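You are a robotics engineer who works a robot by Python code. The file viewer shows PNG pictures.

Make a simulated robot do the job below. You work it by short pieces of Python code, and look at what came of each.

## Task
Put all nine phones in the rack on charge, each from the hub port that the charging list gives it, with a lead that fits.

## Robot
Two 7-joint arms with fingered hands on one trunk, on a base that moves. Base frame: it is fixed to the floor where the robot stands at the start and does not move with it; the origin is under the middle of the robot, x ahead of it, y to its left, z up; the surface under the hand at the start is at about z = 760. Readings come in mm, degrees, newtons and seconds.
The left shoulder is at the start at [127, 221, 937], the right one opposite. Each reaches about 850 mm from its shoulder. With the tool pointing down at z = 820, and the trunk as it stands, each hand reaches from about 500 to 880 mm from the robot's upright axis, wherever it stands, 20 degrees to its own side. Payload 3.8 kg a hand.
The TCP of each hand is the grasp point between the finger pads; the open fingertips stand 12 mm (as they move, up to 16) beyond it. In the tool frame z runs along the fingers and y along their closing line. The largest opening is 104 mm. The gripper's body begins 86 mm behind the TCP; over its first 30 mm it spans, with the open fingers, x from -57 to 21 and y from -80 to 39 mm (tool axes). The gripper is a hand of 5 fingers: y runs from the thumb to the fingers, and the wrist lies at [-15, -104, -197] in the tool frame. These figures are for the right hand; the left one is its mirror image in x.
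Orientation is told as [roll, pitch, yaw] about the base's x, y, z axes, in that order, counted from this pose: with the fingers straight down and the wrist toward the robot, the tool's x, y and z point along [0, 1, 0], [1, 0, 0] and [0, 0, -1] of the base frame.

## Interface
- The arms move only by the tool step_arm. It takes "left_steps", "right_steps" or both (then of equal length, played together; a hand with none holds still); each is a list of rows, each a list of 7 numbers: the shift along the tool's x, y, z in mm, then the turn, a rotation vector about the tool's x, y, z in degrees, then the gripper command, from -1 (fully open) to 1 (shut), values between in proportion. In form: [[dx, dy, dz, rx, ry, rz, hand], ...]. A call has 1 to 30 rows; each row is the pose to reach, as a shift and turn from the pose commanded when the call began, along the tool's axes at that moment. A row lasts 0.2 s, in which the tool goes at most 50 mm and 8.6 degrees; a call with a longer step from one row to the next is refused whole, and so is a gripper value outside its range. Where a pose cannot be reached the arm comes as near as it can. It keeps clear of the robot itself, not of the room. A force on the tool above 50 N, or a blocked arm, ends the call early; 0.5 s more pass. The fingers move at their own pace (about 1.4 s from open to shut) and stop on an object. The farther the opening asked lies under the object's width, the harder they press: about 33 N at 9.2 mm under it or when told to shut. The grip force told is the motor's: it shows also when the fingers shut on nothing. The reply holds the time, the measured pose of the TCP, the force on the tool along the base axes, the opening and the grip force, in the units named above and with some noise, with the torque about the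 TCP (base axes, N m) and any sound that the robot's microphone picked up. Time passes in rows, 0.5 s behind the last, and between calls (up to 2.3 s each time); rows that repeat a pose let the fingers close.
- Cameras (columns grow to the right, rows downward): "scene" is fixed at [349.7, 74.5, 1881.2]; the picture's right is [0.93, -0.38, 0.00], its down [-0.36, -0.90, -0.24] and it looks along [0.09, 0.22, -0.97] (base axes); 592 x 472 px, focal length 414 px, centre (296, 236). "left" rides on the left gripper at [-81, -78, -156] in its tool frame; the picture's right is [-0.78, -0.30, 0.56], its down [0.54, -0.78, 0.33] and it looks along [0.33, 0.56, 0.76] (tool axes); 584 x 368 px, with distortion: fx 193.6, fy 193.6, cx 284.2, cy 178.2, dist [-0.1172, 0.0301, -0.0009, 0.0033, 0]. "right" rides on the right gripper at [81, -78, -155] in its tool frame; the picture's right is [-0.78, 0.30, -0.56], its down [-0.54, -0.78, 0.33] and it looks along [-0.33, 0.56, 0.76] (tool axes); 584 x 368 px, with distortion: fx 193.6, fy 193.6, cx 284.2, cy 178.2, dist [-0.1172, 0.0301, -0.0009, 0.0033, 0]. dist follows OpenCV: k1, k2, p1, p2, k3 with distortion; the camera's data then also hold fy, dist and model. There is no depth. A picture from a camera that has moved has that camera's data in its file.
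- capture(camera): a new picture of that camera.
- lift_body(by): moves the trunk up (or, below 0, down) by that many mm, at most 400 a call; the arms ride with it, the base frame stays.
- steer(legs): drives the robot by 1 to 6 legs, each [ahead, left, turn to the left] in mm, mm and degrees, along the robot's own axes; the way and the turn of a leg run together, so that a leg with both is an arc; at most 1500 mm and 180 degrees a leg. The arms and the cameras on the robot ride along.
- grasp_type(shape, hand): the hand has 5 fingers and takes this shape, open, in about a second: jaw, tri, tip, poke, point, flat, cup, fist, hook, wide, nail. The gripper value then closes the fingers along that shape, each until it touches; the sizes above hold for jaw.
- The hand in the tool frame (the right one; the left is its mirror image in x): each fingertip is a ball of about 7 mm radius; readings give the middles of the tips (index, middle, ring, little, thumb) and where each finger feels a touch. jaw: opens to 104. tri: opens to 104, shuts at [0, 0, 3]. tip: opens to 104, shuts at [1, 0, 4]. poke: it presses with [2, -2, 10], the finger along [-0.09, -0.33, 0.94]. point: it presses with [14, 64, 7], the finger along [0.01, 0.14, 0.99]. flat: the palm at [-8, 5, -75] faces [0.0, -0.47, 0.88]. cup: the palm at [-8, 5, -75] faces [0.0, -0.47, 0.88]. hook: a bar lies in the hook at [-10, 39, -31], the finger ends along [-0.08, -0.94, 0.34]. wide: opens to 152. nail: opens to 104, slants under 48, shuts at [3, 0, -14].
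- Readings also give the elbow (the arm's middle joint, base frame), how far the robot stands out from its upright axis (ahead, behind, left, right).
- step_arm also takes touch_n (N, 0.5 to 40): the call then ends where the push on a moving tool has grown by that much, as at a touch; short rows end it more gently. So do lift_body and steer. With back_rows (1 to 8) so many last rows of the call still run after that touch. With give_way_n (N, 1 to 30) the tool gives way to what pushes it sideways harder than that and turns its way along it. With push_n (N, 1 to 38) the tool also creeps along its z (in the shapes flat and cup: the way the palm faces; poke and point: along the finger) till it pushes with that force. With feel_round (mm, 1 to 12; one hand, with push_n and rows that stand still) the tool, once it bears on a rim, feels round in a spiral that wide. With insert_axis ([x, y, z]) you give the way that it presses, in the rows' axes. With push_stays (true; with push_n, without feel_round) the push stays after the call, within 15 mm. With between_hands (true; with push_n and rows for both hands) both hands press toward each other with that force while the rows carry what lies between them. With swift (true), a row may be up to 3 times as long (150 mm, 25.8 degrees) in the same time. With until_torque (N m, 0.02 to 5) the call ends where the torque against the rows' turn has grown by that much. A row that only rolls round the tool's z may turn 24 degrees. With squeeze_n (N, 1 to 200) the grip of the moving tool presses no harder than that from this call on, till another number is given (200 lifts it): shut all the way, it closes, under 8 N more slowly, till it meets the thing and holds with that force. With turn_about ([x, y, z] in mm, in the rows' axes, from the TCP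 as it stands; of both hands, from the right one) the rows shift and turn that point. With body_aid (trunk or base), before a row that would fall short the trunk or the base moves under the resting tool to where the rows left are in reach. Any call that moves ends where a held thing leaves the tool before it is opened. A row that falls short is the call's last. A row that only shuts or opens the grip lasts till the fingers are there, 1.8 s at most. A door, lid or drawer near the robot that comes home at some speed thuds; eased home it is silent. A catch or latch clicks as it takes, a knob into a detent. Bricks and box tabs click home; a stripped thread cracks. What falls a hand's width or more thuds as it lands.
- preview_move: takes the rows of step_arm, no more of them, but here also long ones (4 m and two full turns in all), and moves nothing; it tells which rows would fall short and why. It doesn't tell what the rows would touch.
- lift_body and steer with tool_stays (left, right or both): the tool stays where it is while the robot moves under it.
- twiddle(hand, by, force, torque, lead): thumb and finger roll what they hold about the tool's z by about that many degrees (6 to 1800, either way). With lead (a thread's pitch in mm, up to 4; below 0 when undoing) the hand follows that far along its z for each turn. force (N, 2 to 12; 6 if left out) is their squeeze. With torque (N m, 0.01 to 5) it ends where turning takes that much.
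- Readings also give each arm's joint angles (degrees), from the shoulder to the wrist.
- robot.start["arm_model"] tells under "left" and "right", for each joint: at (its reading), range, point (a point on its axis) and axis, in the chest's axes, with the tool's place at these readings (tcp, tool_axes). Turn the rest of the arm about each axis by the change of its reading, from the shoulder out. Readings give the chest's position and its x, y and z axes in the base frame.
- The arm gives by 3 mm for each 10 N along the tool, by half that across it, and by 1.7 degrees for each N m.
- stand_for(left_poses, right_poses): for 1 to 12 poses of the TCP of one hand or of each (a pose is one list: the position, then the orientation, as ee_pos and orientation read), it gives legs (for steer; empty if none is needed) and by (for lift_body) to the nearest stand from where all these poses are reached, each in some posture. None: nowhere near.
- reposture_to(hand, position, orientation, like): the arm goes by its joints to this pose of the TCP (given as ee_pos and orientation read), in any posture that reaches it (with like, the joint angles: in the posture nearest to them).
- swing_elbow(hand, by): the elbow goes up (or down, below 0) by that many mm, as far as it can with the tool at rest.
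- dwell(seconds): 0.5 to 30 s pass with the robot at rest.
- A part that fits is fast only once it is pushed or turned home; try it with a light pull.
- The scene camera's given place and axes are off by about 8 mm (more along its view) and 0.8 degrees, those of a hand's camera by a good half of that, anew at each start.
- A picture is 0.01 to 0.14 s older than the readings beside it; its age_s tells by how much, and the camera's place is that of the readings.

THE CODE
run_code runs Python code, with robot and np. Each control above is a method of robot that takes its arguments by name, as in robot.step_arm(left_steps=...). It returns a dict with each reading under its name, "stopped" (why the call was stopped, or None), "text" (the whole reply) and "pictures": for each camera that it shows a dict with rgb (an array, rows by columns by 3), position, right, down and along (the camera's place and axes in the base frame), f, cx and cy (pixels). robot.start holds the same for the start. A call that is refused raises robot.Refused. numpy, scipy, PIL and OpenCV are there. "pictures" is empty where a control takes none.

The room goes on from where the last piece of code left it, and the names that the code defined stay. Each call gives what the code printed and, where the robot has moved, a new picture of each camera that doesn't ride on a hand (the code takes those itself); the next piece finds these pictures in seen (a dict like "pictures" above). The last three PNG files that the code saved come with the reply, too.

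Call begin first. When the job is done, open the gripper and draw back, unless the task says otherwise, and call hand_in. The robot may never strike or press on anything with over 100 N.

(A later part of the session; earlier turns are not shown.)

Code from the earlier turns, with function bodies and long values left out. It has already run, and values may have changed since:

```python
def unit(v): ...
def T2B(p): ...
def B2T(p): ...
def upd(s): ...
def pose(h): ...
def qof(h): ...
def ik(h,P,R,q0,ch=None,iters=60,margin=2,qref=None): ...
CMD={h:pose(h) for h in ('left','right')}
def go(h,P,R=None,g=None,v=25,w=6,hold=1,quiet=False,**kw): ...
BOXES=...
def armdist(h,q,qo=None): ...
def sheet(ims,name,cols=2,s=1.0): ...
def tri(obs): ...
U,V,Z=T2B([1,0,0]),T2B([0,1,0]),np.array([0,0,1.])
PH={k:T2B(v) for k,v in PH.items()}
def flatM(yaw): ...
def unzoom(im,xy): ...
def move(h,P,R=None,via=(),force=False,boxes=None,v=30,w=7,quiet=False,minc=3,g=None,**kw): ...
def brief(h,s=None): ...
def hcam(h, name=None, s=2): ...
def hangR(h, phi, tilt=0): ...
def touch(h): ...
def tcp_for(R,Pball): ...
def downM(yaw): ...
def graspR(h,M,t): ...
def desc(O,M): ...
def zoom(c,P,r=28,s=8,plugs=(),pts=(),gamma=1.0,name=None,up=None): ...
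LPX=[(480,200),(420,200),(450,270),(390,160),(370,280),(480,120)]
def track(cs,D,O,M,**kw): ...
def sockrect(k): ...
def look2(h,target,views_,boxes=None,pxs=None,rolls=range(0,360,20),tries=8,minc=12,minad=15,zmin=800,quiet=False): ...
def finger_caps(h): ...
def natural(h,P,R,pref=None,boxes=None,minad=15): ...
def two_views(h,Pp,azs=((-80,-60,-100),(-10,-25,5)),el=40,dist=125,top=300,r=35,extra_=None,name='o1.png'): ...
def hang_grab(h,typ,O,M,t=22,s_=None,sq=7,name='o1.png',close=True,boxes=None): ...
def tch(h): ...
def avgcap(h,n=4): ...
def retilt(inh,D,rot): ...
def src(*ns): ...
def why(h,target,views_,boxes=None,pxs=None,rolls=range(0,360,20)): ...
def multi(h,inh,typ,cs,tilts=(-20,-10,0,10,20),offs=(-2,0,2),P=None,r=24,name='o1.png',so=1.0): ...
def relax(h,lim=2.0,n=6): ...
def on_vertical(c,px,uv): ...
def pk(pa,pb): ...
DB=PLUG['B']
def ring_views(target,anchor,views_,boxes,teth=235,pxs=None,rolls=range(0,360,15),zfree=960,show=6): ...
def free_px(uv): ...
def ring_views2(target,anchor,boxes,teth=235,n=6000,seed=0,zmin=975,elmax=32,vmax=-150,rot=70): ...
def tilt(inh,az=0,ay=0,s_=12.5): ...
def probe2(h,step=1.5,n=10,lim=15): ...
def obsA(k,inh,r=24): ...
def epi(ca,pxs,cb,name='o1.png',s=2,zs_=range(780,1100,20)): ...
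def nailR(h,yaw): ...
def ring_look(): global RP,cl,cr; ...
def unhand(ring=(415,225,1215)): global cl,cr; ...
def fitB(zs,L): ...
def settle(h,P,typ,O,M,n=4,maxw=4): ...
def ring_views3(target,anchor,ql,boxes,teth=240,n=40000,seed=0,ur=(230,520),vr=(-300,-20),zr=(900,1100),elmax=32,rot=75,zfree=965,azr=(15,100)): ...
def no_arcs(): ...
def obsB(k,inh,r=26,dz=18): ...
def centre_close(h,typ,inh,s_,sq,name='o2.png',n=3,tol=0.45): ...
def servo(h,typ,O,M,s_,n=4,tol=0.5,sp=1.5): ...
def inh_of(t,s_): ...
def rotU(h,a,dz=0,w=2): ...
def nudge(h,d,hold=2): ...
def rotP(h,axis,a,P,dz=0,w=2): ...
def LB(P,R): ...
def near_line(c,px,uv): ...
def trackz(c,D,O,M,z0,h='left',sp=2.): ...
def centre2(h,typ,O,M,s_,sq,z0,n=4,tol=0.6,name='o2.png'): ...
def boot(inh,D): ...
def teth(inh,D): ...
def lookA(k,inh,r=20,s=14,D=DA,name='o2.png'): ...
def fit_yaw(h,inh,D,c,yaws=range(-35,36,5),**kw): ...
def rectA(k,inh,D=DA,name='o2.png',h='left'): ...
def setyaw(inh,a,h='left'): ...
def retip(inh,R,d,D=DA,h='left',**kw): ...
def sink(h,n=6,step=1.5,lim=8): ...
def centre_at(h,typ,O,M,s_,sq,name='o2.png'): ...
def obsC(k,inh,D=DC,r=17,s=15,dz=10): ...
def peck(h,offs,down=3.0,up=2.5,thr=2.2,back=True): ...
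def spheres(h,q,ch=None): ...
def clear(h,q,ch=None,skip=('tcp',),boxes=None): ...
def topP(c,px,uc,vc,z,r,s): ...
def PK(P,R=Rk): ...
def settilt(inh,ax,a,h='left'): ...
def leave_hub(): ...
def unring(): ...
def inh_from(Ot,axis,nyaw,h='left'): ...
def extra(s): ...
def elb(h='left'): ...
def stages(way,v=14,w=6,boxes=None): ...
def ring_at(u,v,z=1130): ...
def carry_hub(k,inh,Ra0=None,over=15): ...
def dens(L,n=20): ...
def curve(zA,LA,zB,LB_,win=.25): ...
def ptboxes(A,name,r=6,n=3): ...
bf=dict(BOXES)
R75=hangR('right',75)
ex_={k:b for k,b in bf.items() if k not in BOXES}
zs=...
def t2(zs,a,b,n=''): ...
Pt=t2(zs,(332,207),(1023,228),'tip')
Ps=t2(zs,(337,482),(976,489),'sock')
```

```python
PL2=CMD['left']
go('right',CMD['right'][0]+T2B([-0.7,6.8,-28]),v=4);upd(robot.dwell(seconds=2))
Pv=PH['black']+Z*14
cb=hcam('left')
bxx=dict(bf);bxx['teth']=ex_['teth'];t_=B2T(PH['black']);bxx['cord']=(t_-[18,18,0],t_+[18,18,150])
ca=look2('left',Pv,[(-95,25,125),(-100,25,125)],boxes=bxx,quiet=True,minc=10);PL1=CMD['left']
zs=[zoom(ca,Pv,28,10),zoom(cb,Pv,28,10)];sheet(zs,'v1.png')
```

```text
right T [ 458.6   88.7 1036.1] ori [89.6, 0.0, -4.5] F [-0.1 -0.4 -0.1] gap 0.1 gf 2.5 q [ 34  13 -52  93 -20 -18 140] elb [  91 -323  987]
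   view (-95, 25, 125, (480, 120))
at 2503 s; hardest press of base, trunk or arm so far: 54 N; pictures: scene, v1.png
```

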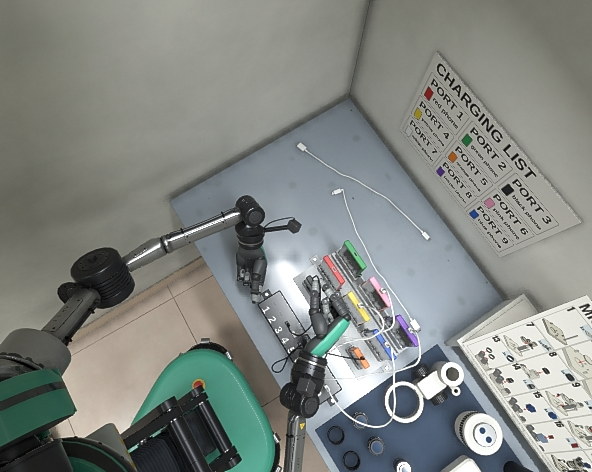

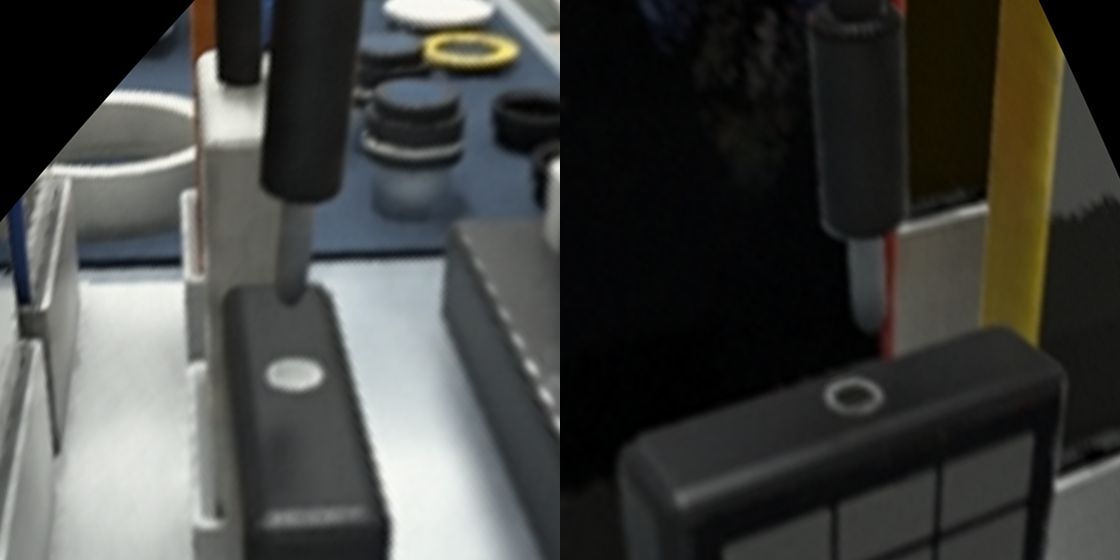

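```python
Pt=t2(zs,(290,304),(869,333),'tip');Pf=t2(zs,(301,188),(863,225),'front');Ps=t2(zs,(295,375),(852,397),'sock')
print(B2T(Ps-Pt).round(1), B2T(unit(Pt-Pf)).round(3))
```

```text
tip [464.8 107.2 894.1] [2.3, 2.1]
   front [463.9 108.6 907.5] [3.1, 2.7]
   sock [464.5 109.3 887. ] [1.9, 1.7]
[-0.3  2.2 -7.1] [ 0.069 -0.104 -0.992]
at 2503 s; hardest press of base, trunk or arm so far: 54 N; pictures: none, as the robot has not moved
```

```python
PL1=CMD['left']
go('right',CMD['right'][0]+T2B([-0.3,2.2,-4.5]),v=1.5);upd(robot.dwell(seconds=2))
ca=hcam('left')
cb=look2('left',Pv,[(-25,25,125),(-30,25,125)],boxes=bxx,quiet=True,minc=10);PL2=CMD['left']
Pv2=PH['black']+Z*8
zs=[zoom(ca,Pv2,20,14),zoom(cb,Pv2,20,14)];sheet(zs,'v1.png')
```

```text
right T [ 459.    91.2 1029. ] ori [89.6, 0.1, -4.5] F [-0.3 -0.2  0.4] gap 0.1 gf 2.8 q [ 34  12 -51  92 -20 -17 140] elb [  90 -319  980]
   view (-25, 25, 125, (480, 120))
at 2510 s; hardest press of base, trunk or arm so far: 54 N; pictures: scene, v1.png
```

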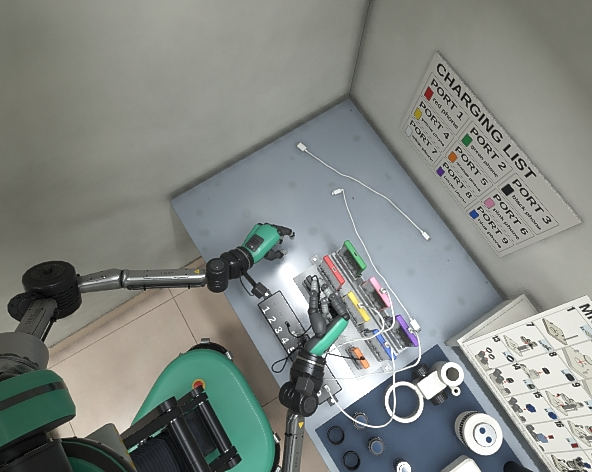

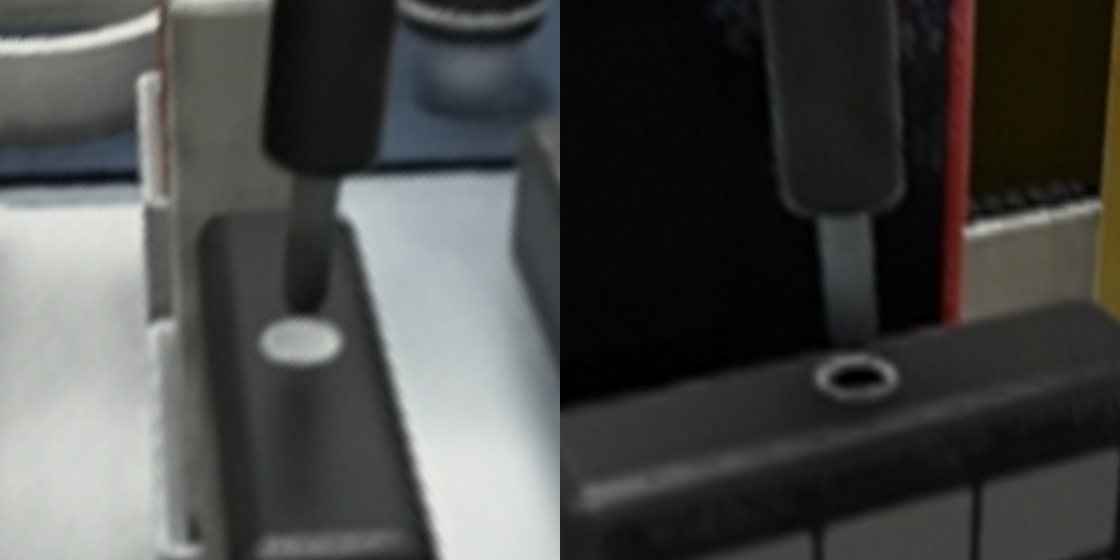

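```python
ims=[]
for k in range(3):
    go('right',CMD['right'][0]+T2B([0.1,-0.1,-3.0]),v=1.0,quiet=True);upd(robot.dwell(seconds=1));brief('right')
    ims.append(zoom(hcam('left'),PH['black']+Z*12,24,10,gamma=.7))
sheet(ims,'v1.png',3)
```

```text
right T [ 458.4   91.5 1028. ] ori [89.6, 0.1, -4.5] F [ 0.1  0.1 -0.2] gap 0.1 gf 3.0 q [ 33  12 -51  92 -21 -17 140] elb [  90 -316  980]
right T [ 459.3   91.8 1025.9] ori [89.6, 0.1, -4.6] F [ 0.2 -0.   0. ] gap 0.1 gf 2.6 q [ 33  12 -51  91 -21 -16 140] elb [  88 -317  980]
right T [ 458.1   90.1 1023.3] ori [89.6, 0.1, -4.6] F [-0.1  0.1 -0.1] gap 0.1 gf 3.3 q [ 32  12 -51  91 -22 -16 140] elb [  88 -315  979]
at 2516 s; hardest press of base, trunk or arm so far: 54 N; pictures: scene, v1.png
```

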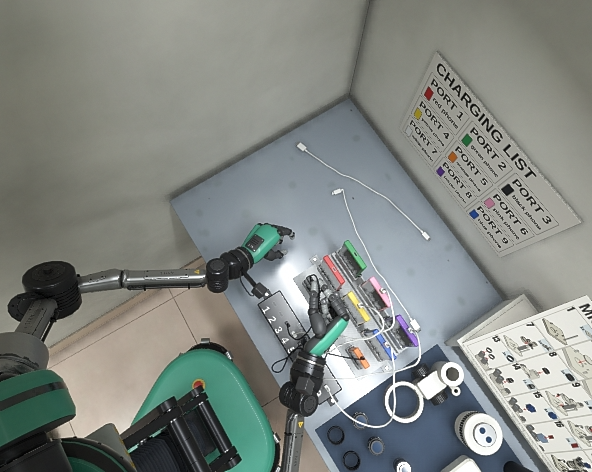

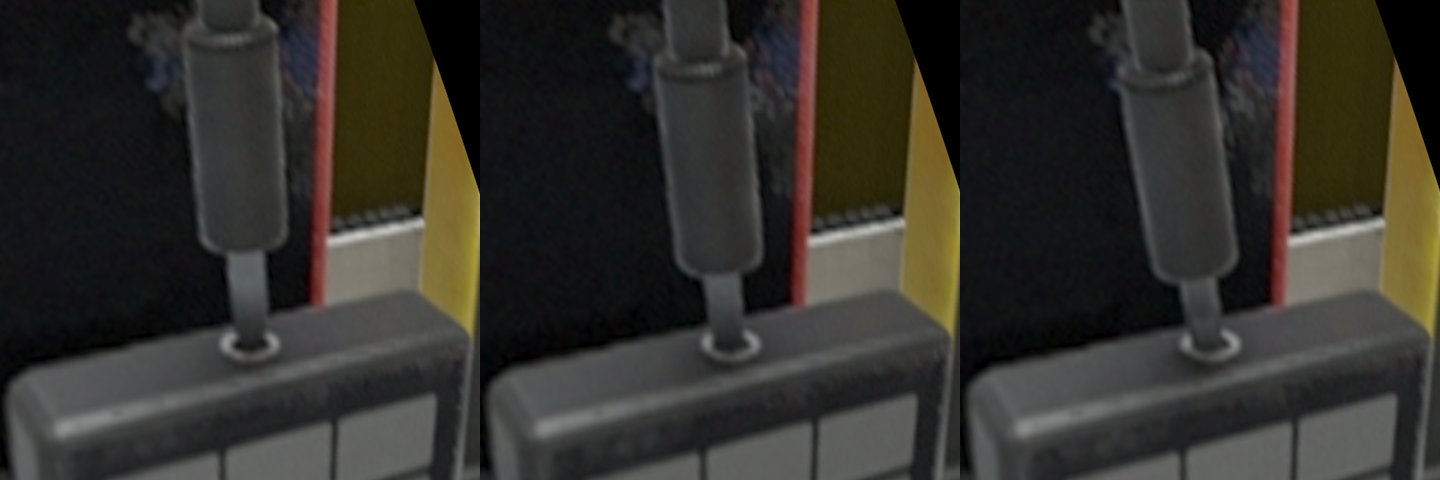

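```python
ims=[]
for d in ([0,-5,0.5],[0,-5,0],[0,0,-2]):
    go('right',CMD['right'][0]+T2B(d),v=1.5,quiet=True);upd(robot.dwell(seconds=1));brief('right')
    ims.append(zoom(hcam('left'),PH['black']+Z*12,24,10,gamma=.7))
sheet(ims,'v1.png',3)
```

```text
right T [ 458.4   86.6 1023.3] ori [89.6, 0.1, -4.5] F [0.1 0.1 0.1] gap 0.1 gf 3.2 q [ 32  13 -51  91 -21 -16 140] elb [  85 -321  979]
right T [ 458.7   81.3 1024.6] ori [89.6, 0.1, -4.5] F [ 0.2 -0.2 -0.1] gap 0.1 gf 3.2 q [ 32  14 -50  92 -20 -16 139] elb [  85 -324  979]
right T [ 459.    80.3 1022.2] ori [89.6, 0.1, -4.5] F [-0.2  0.1 -0.1] gap 0.1 gf 2.7 q [ 32  14 -50  92 -21 -16 139] elb [  87 -325  977]
at 2522 s; hardest press of base, trunk or arm so far: 54 N; pictures: scene, v1.png
```

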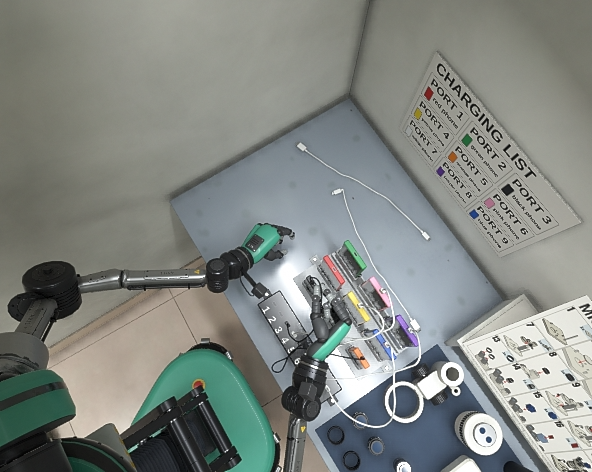

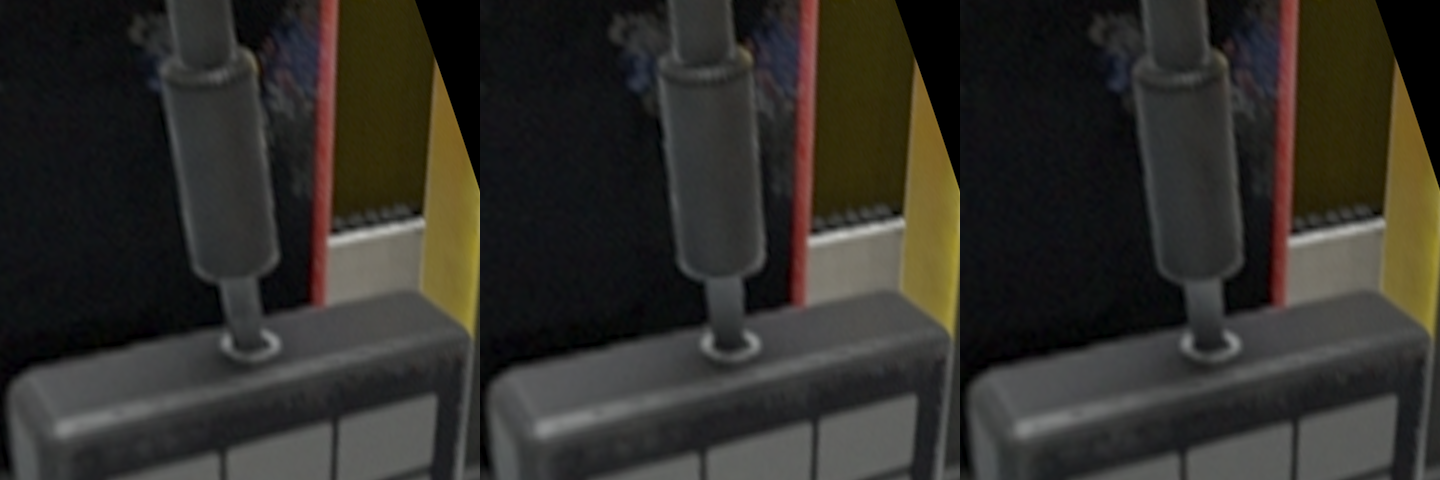

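```python
go('right',CMD['right'][0]+T2B([0,-3,0]),v=1.5,quiet=True);upd(robot.dwell(seconds=1))
cb=hcam('left');Pv=PH['black']+Z*22
ca=look2('left',Pv,[(-95,25,125),(-100,25,125)],boxes=bxx,quiet=True,minc=10,pxs=[(450,270),(420,200),(480,200)])
zs=[zoom(ca,Pv,28,10,gamma=.7),zoom(cb,Pv,28,10,gamma=.7)];sheet(zs,'v1.png')
```

```text
view (-100, 25, 125, (420, 200))
at 2528 s; hardest press of base, trunk or arm so far: 54 N; pictures: scene, v1.png
```

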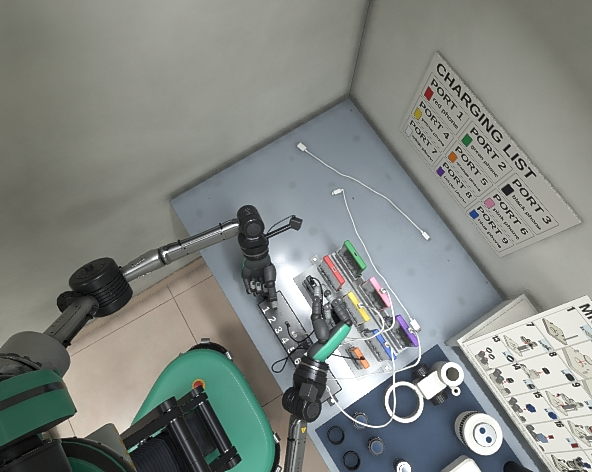

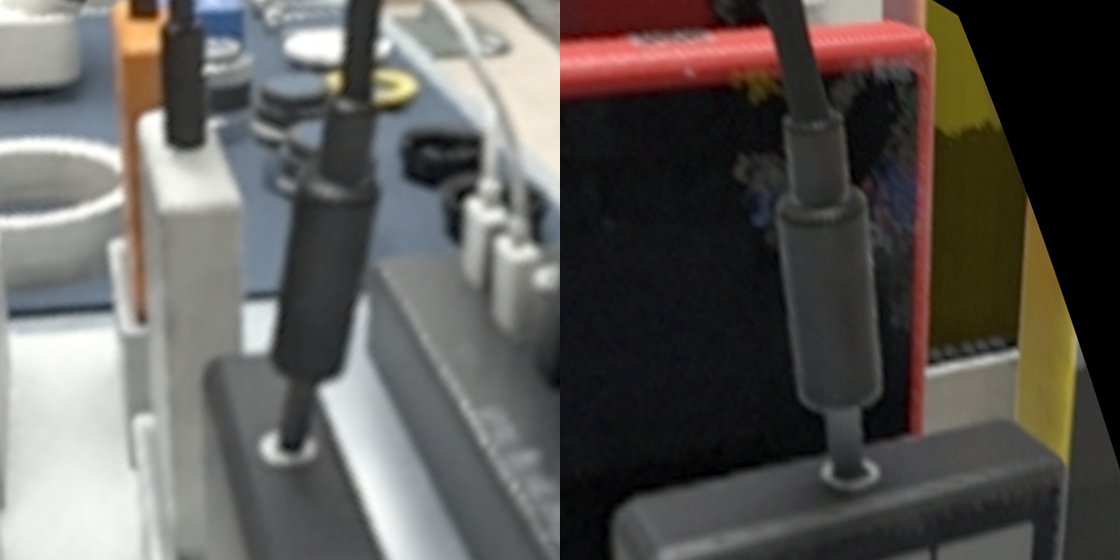

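```python
ims=[]
for d in ([6,0,0.5],[6,-2,0]):
    move('right',CMD['right'][0]+T2B(d),v=1.5,quiet=True,boxes=bf);upd(robot.dwell(seconds=1));brief('right')
    ca=hcam('left');ims.append(zoom(ca,Pv,28,10,gamma=.7))
cb=look2('left',Pv,[(-25,25,125),(-30,25,125)],boxes=bxx,quiet=True,minc=10)
zs=[ims[1],zoom(cb,Pv,28,10,gamma=.7)];sheet(zs,'v1.png')
```

```text
right T [ 464.3   78.1 1022.6] ori [89.6, 0.1, -4.5] F [ 0.   0.3 -0.1] gap 0.1 gf 3.0 q [ 32  14 -50  91 -20 -15 139] elb [  87 -326  980]
right T [ 470.2   74.8 1022.6] ori [89.6, 0.1, -4.6] F [-0.2  0.  -0. ] gap 0.1 gf 2.3 q [ 33  14 -50  90 -19 -14 139] elb [  94 -325  983]
   view (-25, 25, 125, (480, 120))
at 2536 s; hardest press of base, trunk or arm so far: 54 N; pictures: scene, v1.png
```

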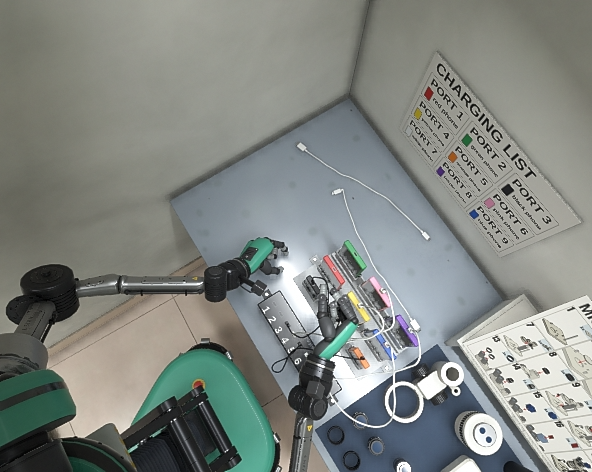

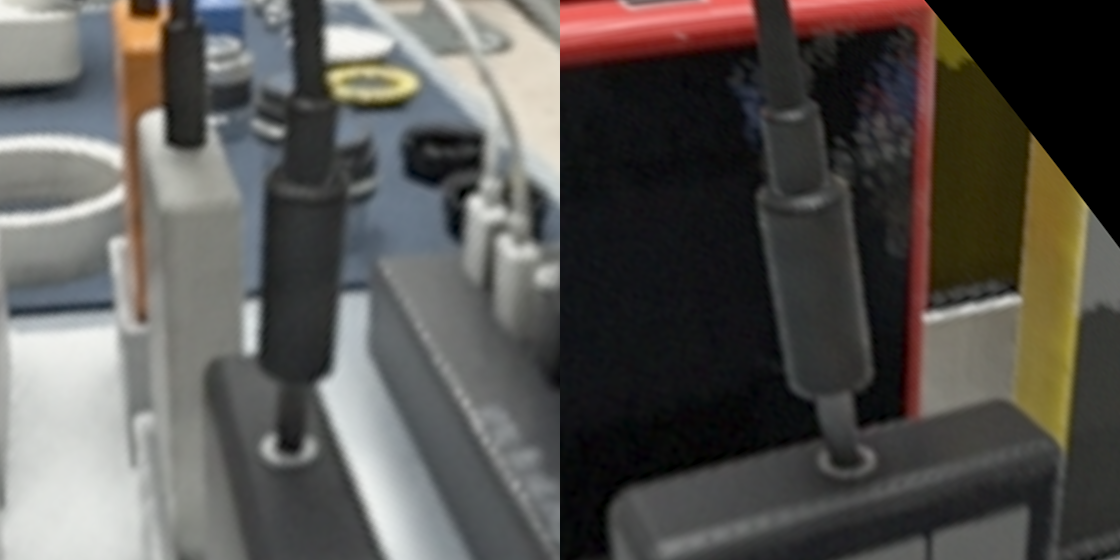

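```python
Ps=t2(zs,(289,452),(848,462),'sock');Pf=t2(zs,(296,368),(830,382),'front');Pb=t2(zs,(313,103),(791,110),'boot')
move('right',CMD['right'][0]+T2B([0,-7,0.5]),v=1.5,quiet=True,boxes=bf);upd(robot.dwell(seconds=1));brief('right')
cb2=hcam('left');z2=zoom(cb2,Pv,28,10,gamma=.7)
d=unit(Pf-Pb);n=unit(U-d*(U@d));M0=np.array([d,np.cross(n,d),n]).T
O,M,Os,_=track([cb2],DB,Pf,M0,iters=(2.5,1.5,1.),sp=1.);desc(O,M)
sheet([z2,zoom(cb2,Pv,28,10,[(DB,Os[0],M)],gamma=.7)],'v1.png');print(B2T(M).round(2))
```

```text
sock [465.3 109.4 886.3] [0.3, 0.3]
   front [464.8 111.5 897.4] [1.0, 1.4]
   boot [464.3 115.6 926.9] [1.1, 1.7]
right T [ 469.2   68.8 1021.9] ori [89.6, 0.1, -4.5] F [-0.1 -0.1 -0. ] gap 0.1 gf 3.0 q [ 34  15 -50  90 -18 -14 139] elb [  90 -331  983]
  track inl 0.63 offs [0.3] moved 1.8 [-4.1 -5.9  3.2] {}
  plug O [463.6 111.5 898.7] axis [ 0.119 -0.078 -0.99 ] normal yaw 4.9
[[ 0.08 -0.27  0.96]
 [ 0.12  0.96  0.26]
 [-0.99  0.09  0.11]]
at 2538 s; hardest press of base, trunk or arm so far: 54 N; pictures: scene, v1.png
```

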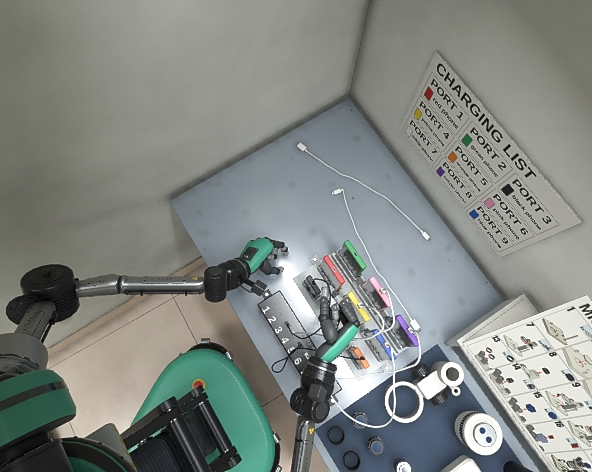

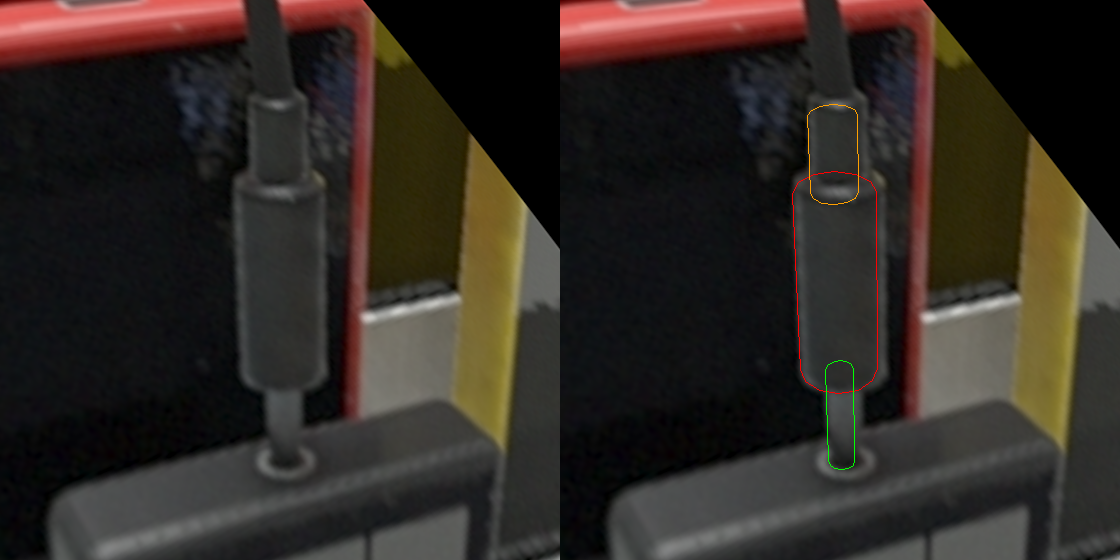

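```python
O=T2B([465.2,110.0,897.0]);M=downM(-12);print(B2T(M.T).round(2))
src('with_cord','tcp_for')
for yw in (0,-12,-25):
    Rg=graspR('left',downM(yw),22);Pt=tcp_for(Rg,O+Z*13);q,e=ik('left',Pt,Rg,qof('left'));print(yw,q.round(0),round(e,1),clear('left',q,boxes=bf),round(armdist('left',q)))
```

```text
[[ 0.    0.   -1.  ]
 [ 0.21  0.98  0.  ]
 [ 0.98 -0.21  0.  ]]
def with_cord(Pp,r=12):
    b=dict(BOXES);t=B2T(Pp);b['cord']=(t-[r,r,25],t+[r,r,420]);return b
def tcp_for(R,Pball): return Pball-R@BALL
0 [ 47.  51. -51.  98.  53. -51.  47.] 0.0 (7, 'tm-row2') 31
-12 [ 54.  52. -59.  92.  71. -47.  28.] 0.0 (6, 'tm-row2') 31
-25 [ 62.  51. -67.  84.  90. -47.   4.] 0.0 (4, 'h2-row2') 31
at 2538 s; hardest press of base, trunk or arm so far: 54 N; pictures: none, as the robot has not moved
```

```python
M=downM(-3);Rg=graspR('left',M,22);s_=13;Pt=tcp_for(Rg,O+Z*s_);w=-M[:,1]
bq=dict(bf);t_=B2T(O);bq['cord']=(t_-[3,3,0],t_+[3,3,130]);bq['teth']=([355,20,830],[440,75,1020])
p0,R0=CMD['left']
s=move('left',Pt-w*24,Rg,via=[(Pt-w*70+Z*15,Rg)],boxes=bq,minc=0,v=20)
if s:
    upd(robot.dwell(seconds=0.5));c=hcam('left','v2.png');zoom(c,O+Z*10,30,10,[(DB,O,M)],gamma=.7,name='v1.png')
```

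```text
left T [466.  135.4 913.5] ori [-22.2, -0.2, 7.5] F [-1.2 -0.4  0. ] gap 27.7 gf 0.0 q [ 45  53 -49  96  60 -49  38] elb [  75  385 1092]
at 2541 s; hardest press of base, trunk or arm so far: 54 N; pictures: scene, v2.png, v1.png
```

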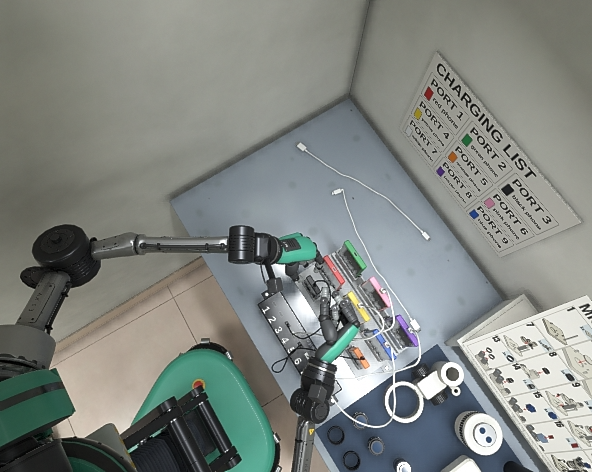

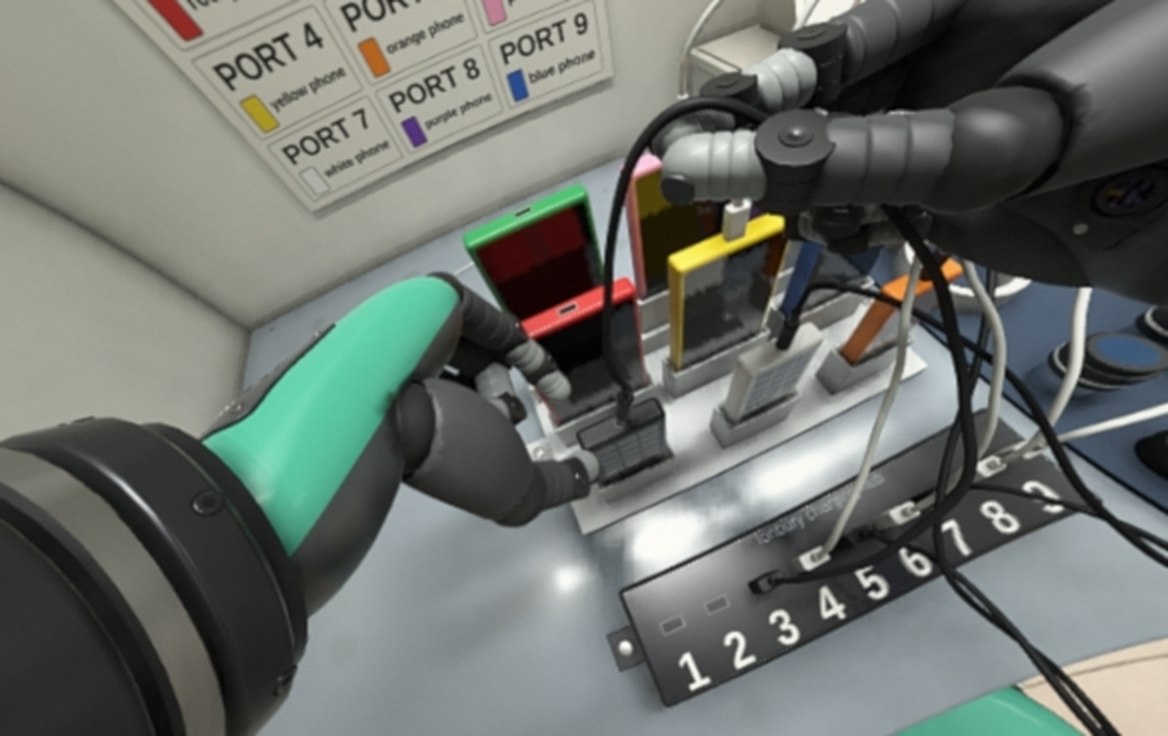

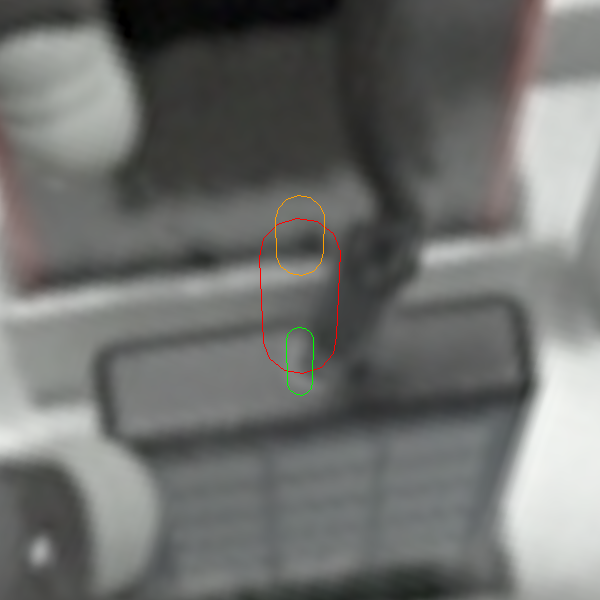

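```python
s=upd(robot.dwell(seconds=2));print(B2T(s['left_mean force']).round(1),B2T(s['right_mean force']).round(1),touch('left'))
c=avgcap('left',4);c2=avgcap('right',4)
sheet([zoom(c,O+Z*10,24,13,pts=[sockrect('black')],gamma=.8),zoom(c2,O+Z*10,30,10,pts=[sockrect('black')],gamma=.6)],'v1.png');brief('right')
```

```text
[ 0.3  0.2 -0.1] [ 0.1 -0.3  0. ] None
right T [ 470.1   68.8 1023.1] ori [89.6, 0.1, -4.5] F [ 0.1 -0.3  0. ] gap 0.1 gf 3.0 q [ 34  15 -51  91 -20 -14 142] elb [  92 -335  986]
at 2543 s; hardest press of base, trunk or arm so far: 54 N; pictures: scene, v1.png
```

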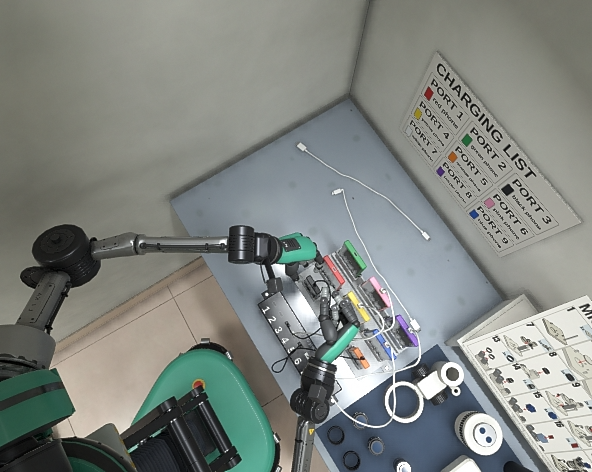

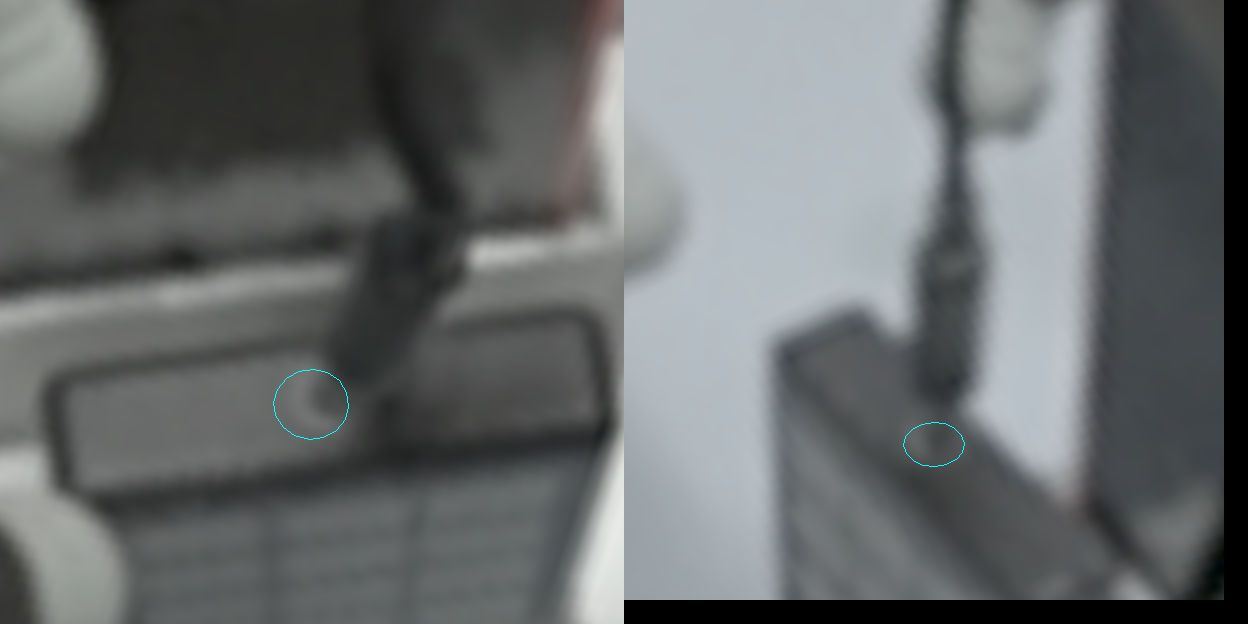

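```python
ims=[]
for d in ([0,4,0.5],[0,4,0]):
    move('right',CMD['right'][0]+T2B(d),v=1.5,quiet=True,boxes=bf);upd(robot.dwell(seconds=1.5));brief('right')
    c=avgcap('left',3);ims.append(zoom(c,O+Z*10,24,12,[(DB,O-V*1.8,M)],gamma=.8))
sheet(ims,'v1.png')
```

```text
right T [ 470.5   73.2 1022.8] ori [89.6, 0.1, -4.6] F [0.2 0.2 0.1] gap 0.1 gf 3.1 q [ 34  15 -51  90 -20 -14 141] elb [  97 -330  984]
right T [ 470.2   77.4 1022.8] ori [89.6, 0.0, -4.5] F [ 0.  -0.1  0.1] gap 0.1 gf 2.7 q [ 34  14 -51  90 -20 -14 141] elb [  94 -326  984]
at 2548 s; hardest press of base, trunk or arm so far: 54 N; pictures: scene, v1.png
```

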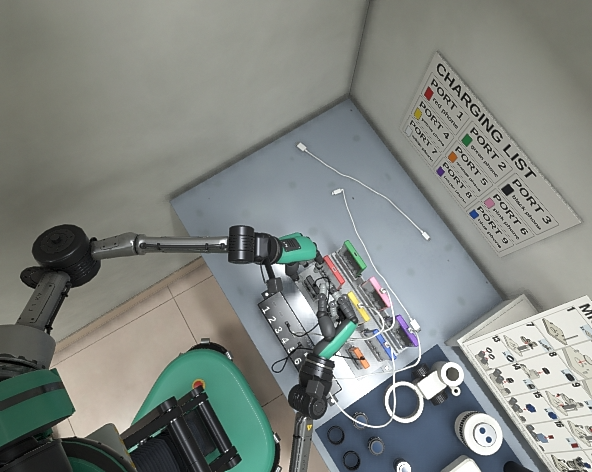

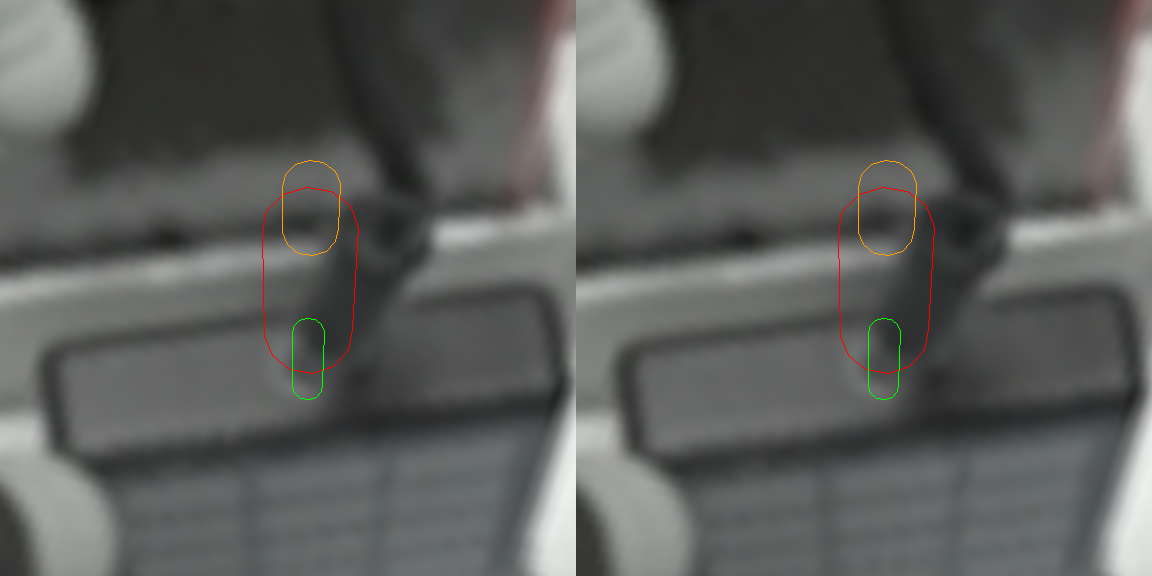

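```python
ims=[]
for d in ([0,3,1.5],[0,2,1.5]):
    move('right',CMD['right'][0]+T2B(d),v=1.0,quiet=True,boxes=bf);upd(robot.dwell(seconds=1.5));brief('right')
    c=avgcap('left',3);c2=avgcap('right',3);ims+=[zoom(c,O+Z*10,24,10,[(DB,O-V*1.8,M)],gamma=.8),zoom(c2,O+Z*10,24,10,[(DB,O,M)],gamma=.6)]
sheet(ims,'v1.png')
```

```text
right T [ 469.7   79.3 1025.2] ori [89.6, 0.0, -4.5] F [ 0.1 -0.   0. ] gap 0.1 gf 2.8 q [ 34  14 -51  90 -20 -15 141] elb [  95 -325  988]
right T [ 470.5   80.1 1027.2] ori [89.6, 0.0, -4.4] F [ 0.1 -0.  -0.2] gap 0.1 gf 3.4 q [ 34  13 -51  90 -20 -15 141] elb [  96 -324  984]
at 2553 s; hardest press of base, trunk or arm so far: 54 N; pictures: scene, v1.png
```

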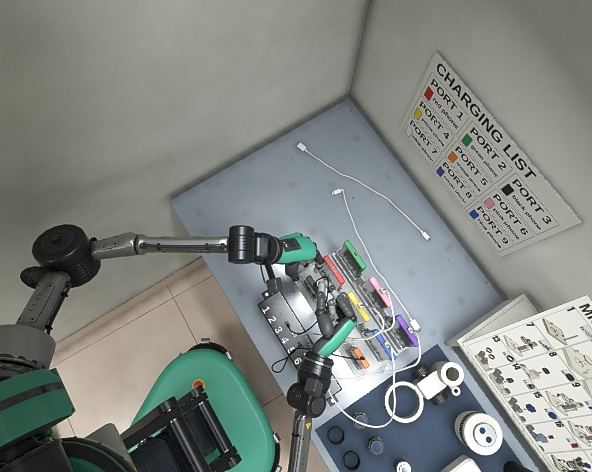

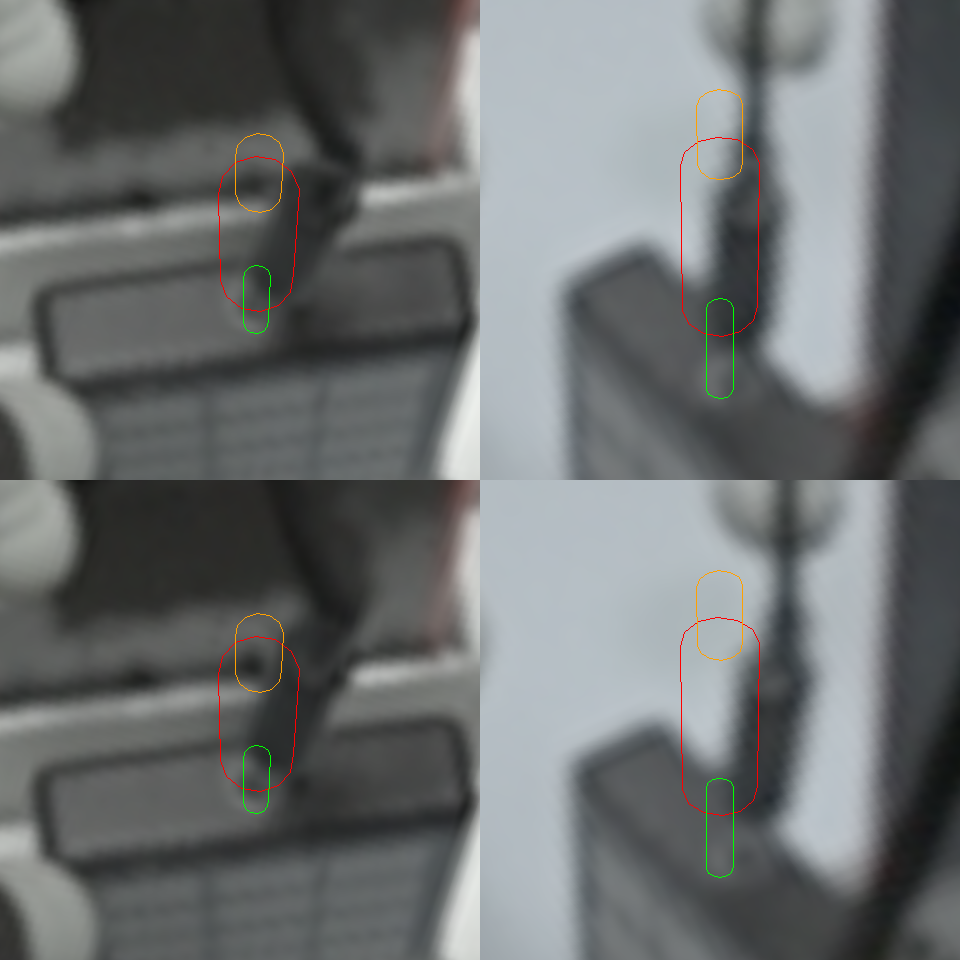

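```python
c=avgcap('left',4);c2=avgcap('right',4)
Pv=PH['black']+Z*22
zs=[zoom(c,Pv,20,16,gamma=.7),zoom(c2,Pv,20,16,gamma=.55)];sheet(zs,'v2.png')
d=unit(T2B([-0.05,0.16,-1]));n=unit(U-d*(U@d));M0=np.array([d,np.cross(n,d),n]).T
O0=T2B([465.6,108.6,886])-d*10.5
O,M,Os,_=track([c,c2],DB,O0,M0,iters=(2.5,1.5,1.),sp=1.,so=1.5);desc(O,M)
sheet([zoom(c_,Pv,20,14,[(DB,o_,M)],gamma=.6) for c_,o_ in zip((c,c2),Os)],'v1.png');print([B2T(o).round(1) for o in Os])
```

```text
track inl 0.71 offs [0.5 0.6] moved 1.4 [19.2 -3.5  1.4] {}
  plug O [466.9 106.4 897.4] axis [ 0.015  0.172 -0.985] normal yaw -19.1
[array([467.1, 106. , 897.5]), array([467.3, 106.7, 897.8])]
at 2553 s; hardest press of base, trunk or arm so far: 54 N; pictures: v2.png, v1.png
```

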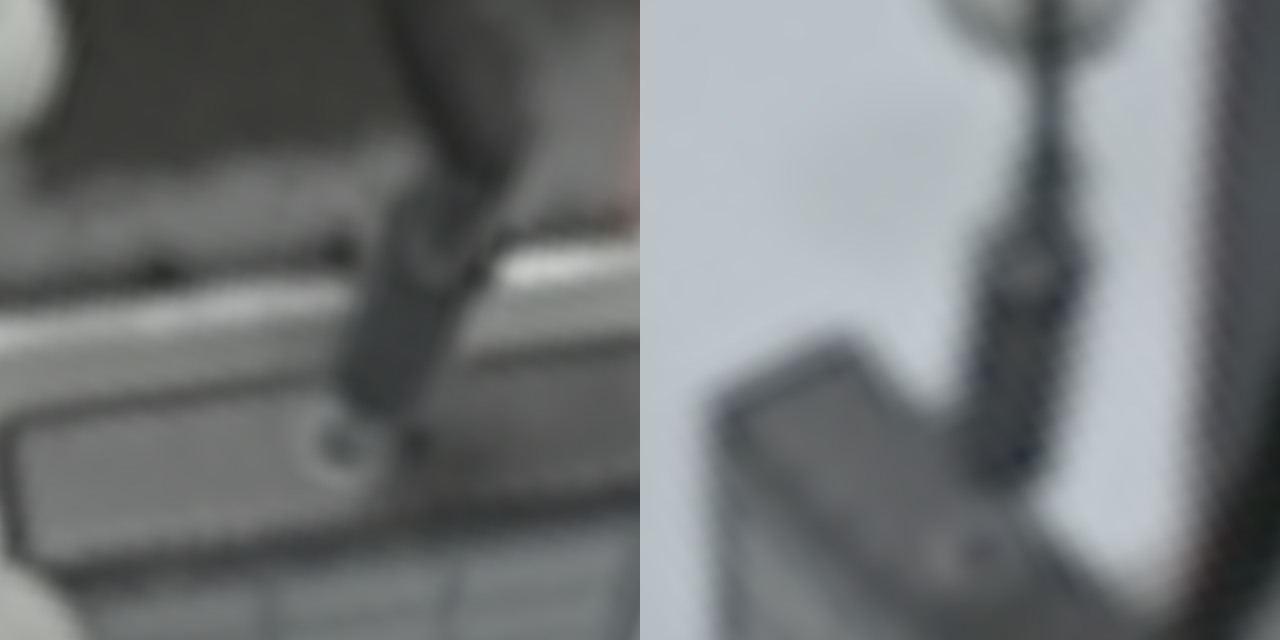

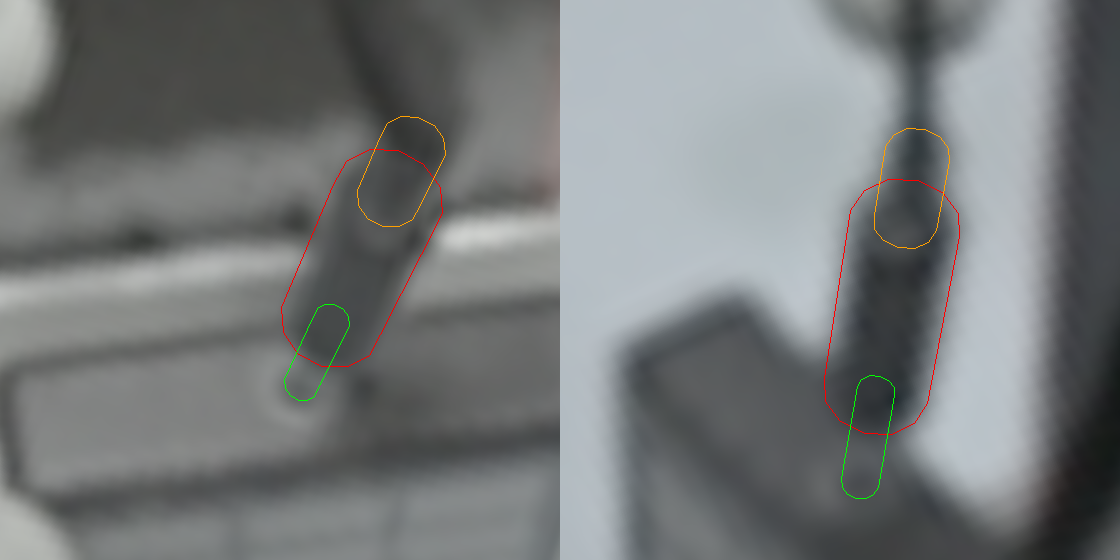

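```python
move('right',CMD['right'][0]+T2B([0,2,-1.5]),v=1.0,quiet=True,boxes=bf)
d=M[:,0];n=flatM(-3)[:,0];n=unit(n-d*(n@d));M=np.array([d,np.cross(n,d),n]).T;O=Os[0]
Pt=tcp_for(Rg,O-d*13)
move('left',Pt,Rg,boxes=bq,minc=0,v=5,touch_n=3)
upd(robot.dwell(seconds=1))
c=avgcap('left',3);c2=avgcap('right',3)
O,M,Os,_=track([c,c2],DB,O,M,iters=(2.5,1.5,1.),sp=1.,so=1.5,caps=finger_caps('left'));desc(O,M)
p,R=pose('left');ball=p+R@np.array([-0.3,-0.3,3.2]);print('err',B2T(Os[0]-M[:,0]*13-ball).round(1))
sheet([zoom(c_,Pv,24,12,[(DB,o_,M)],[ball],gamma=.6) for c_,o_ in zip((c,c2),Os)],'v1.png')
```

```text
NOT MOVED
  check 7 rows ikerr 0.0 margin 47 (-5, 'h1-cord') arm 14 q [ 47.  49. -51.  97.  56. -51.  42.] | every row is in reach
  track inl 0.78 offs [0.3 0.4] moved 0.3 [-17.2  -0.7   0.6] {}
  plug O [467.1 105.9 897.8] axis [ 0.025  0.183 -0.983] normal yaw 13.7
err [  0.3 -29.3  -0.8]
at 2555 s; hardest press of base, trunk or arm so far: 54 N; pictures: scene, v1.png
```

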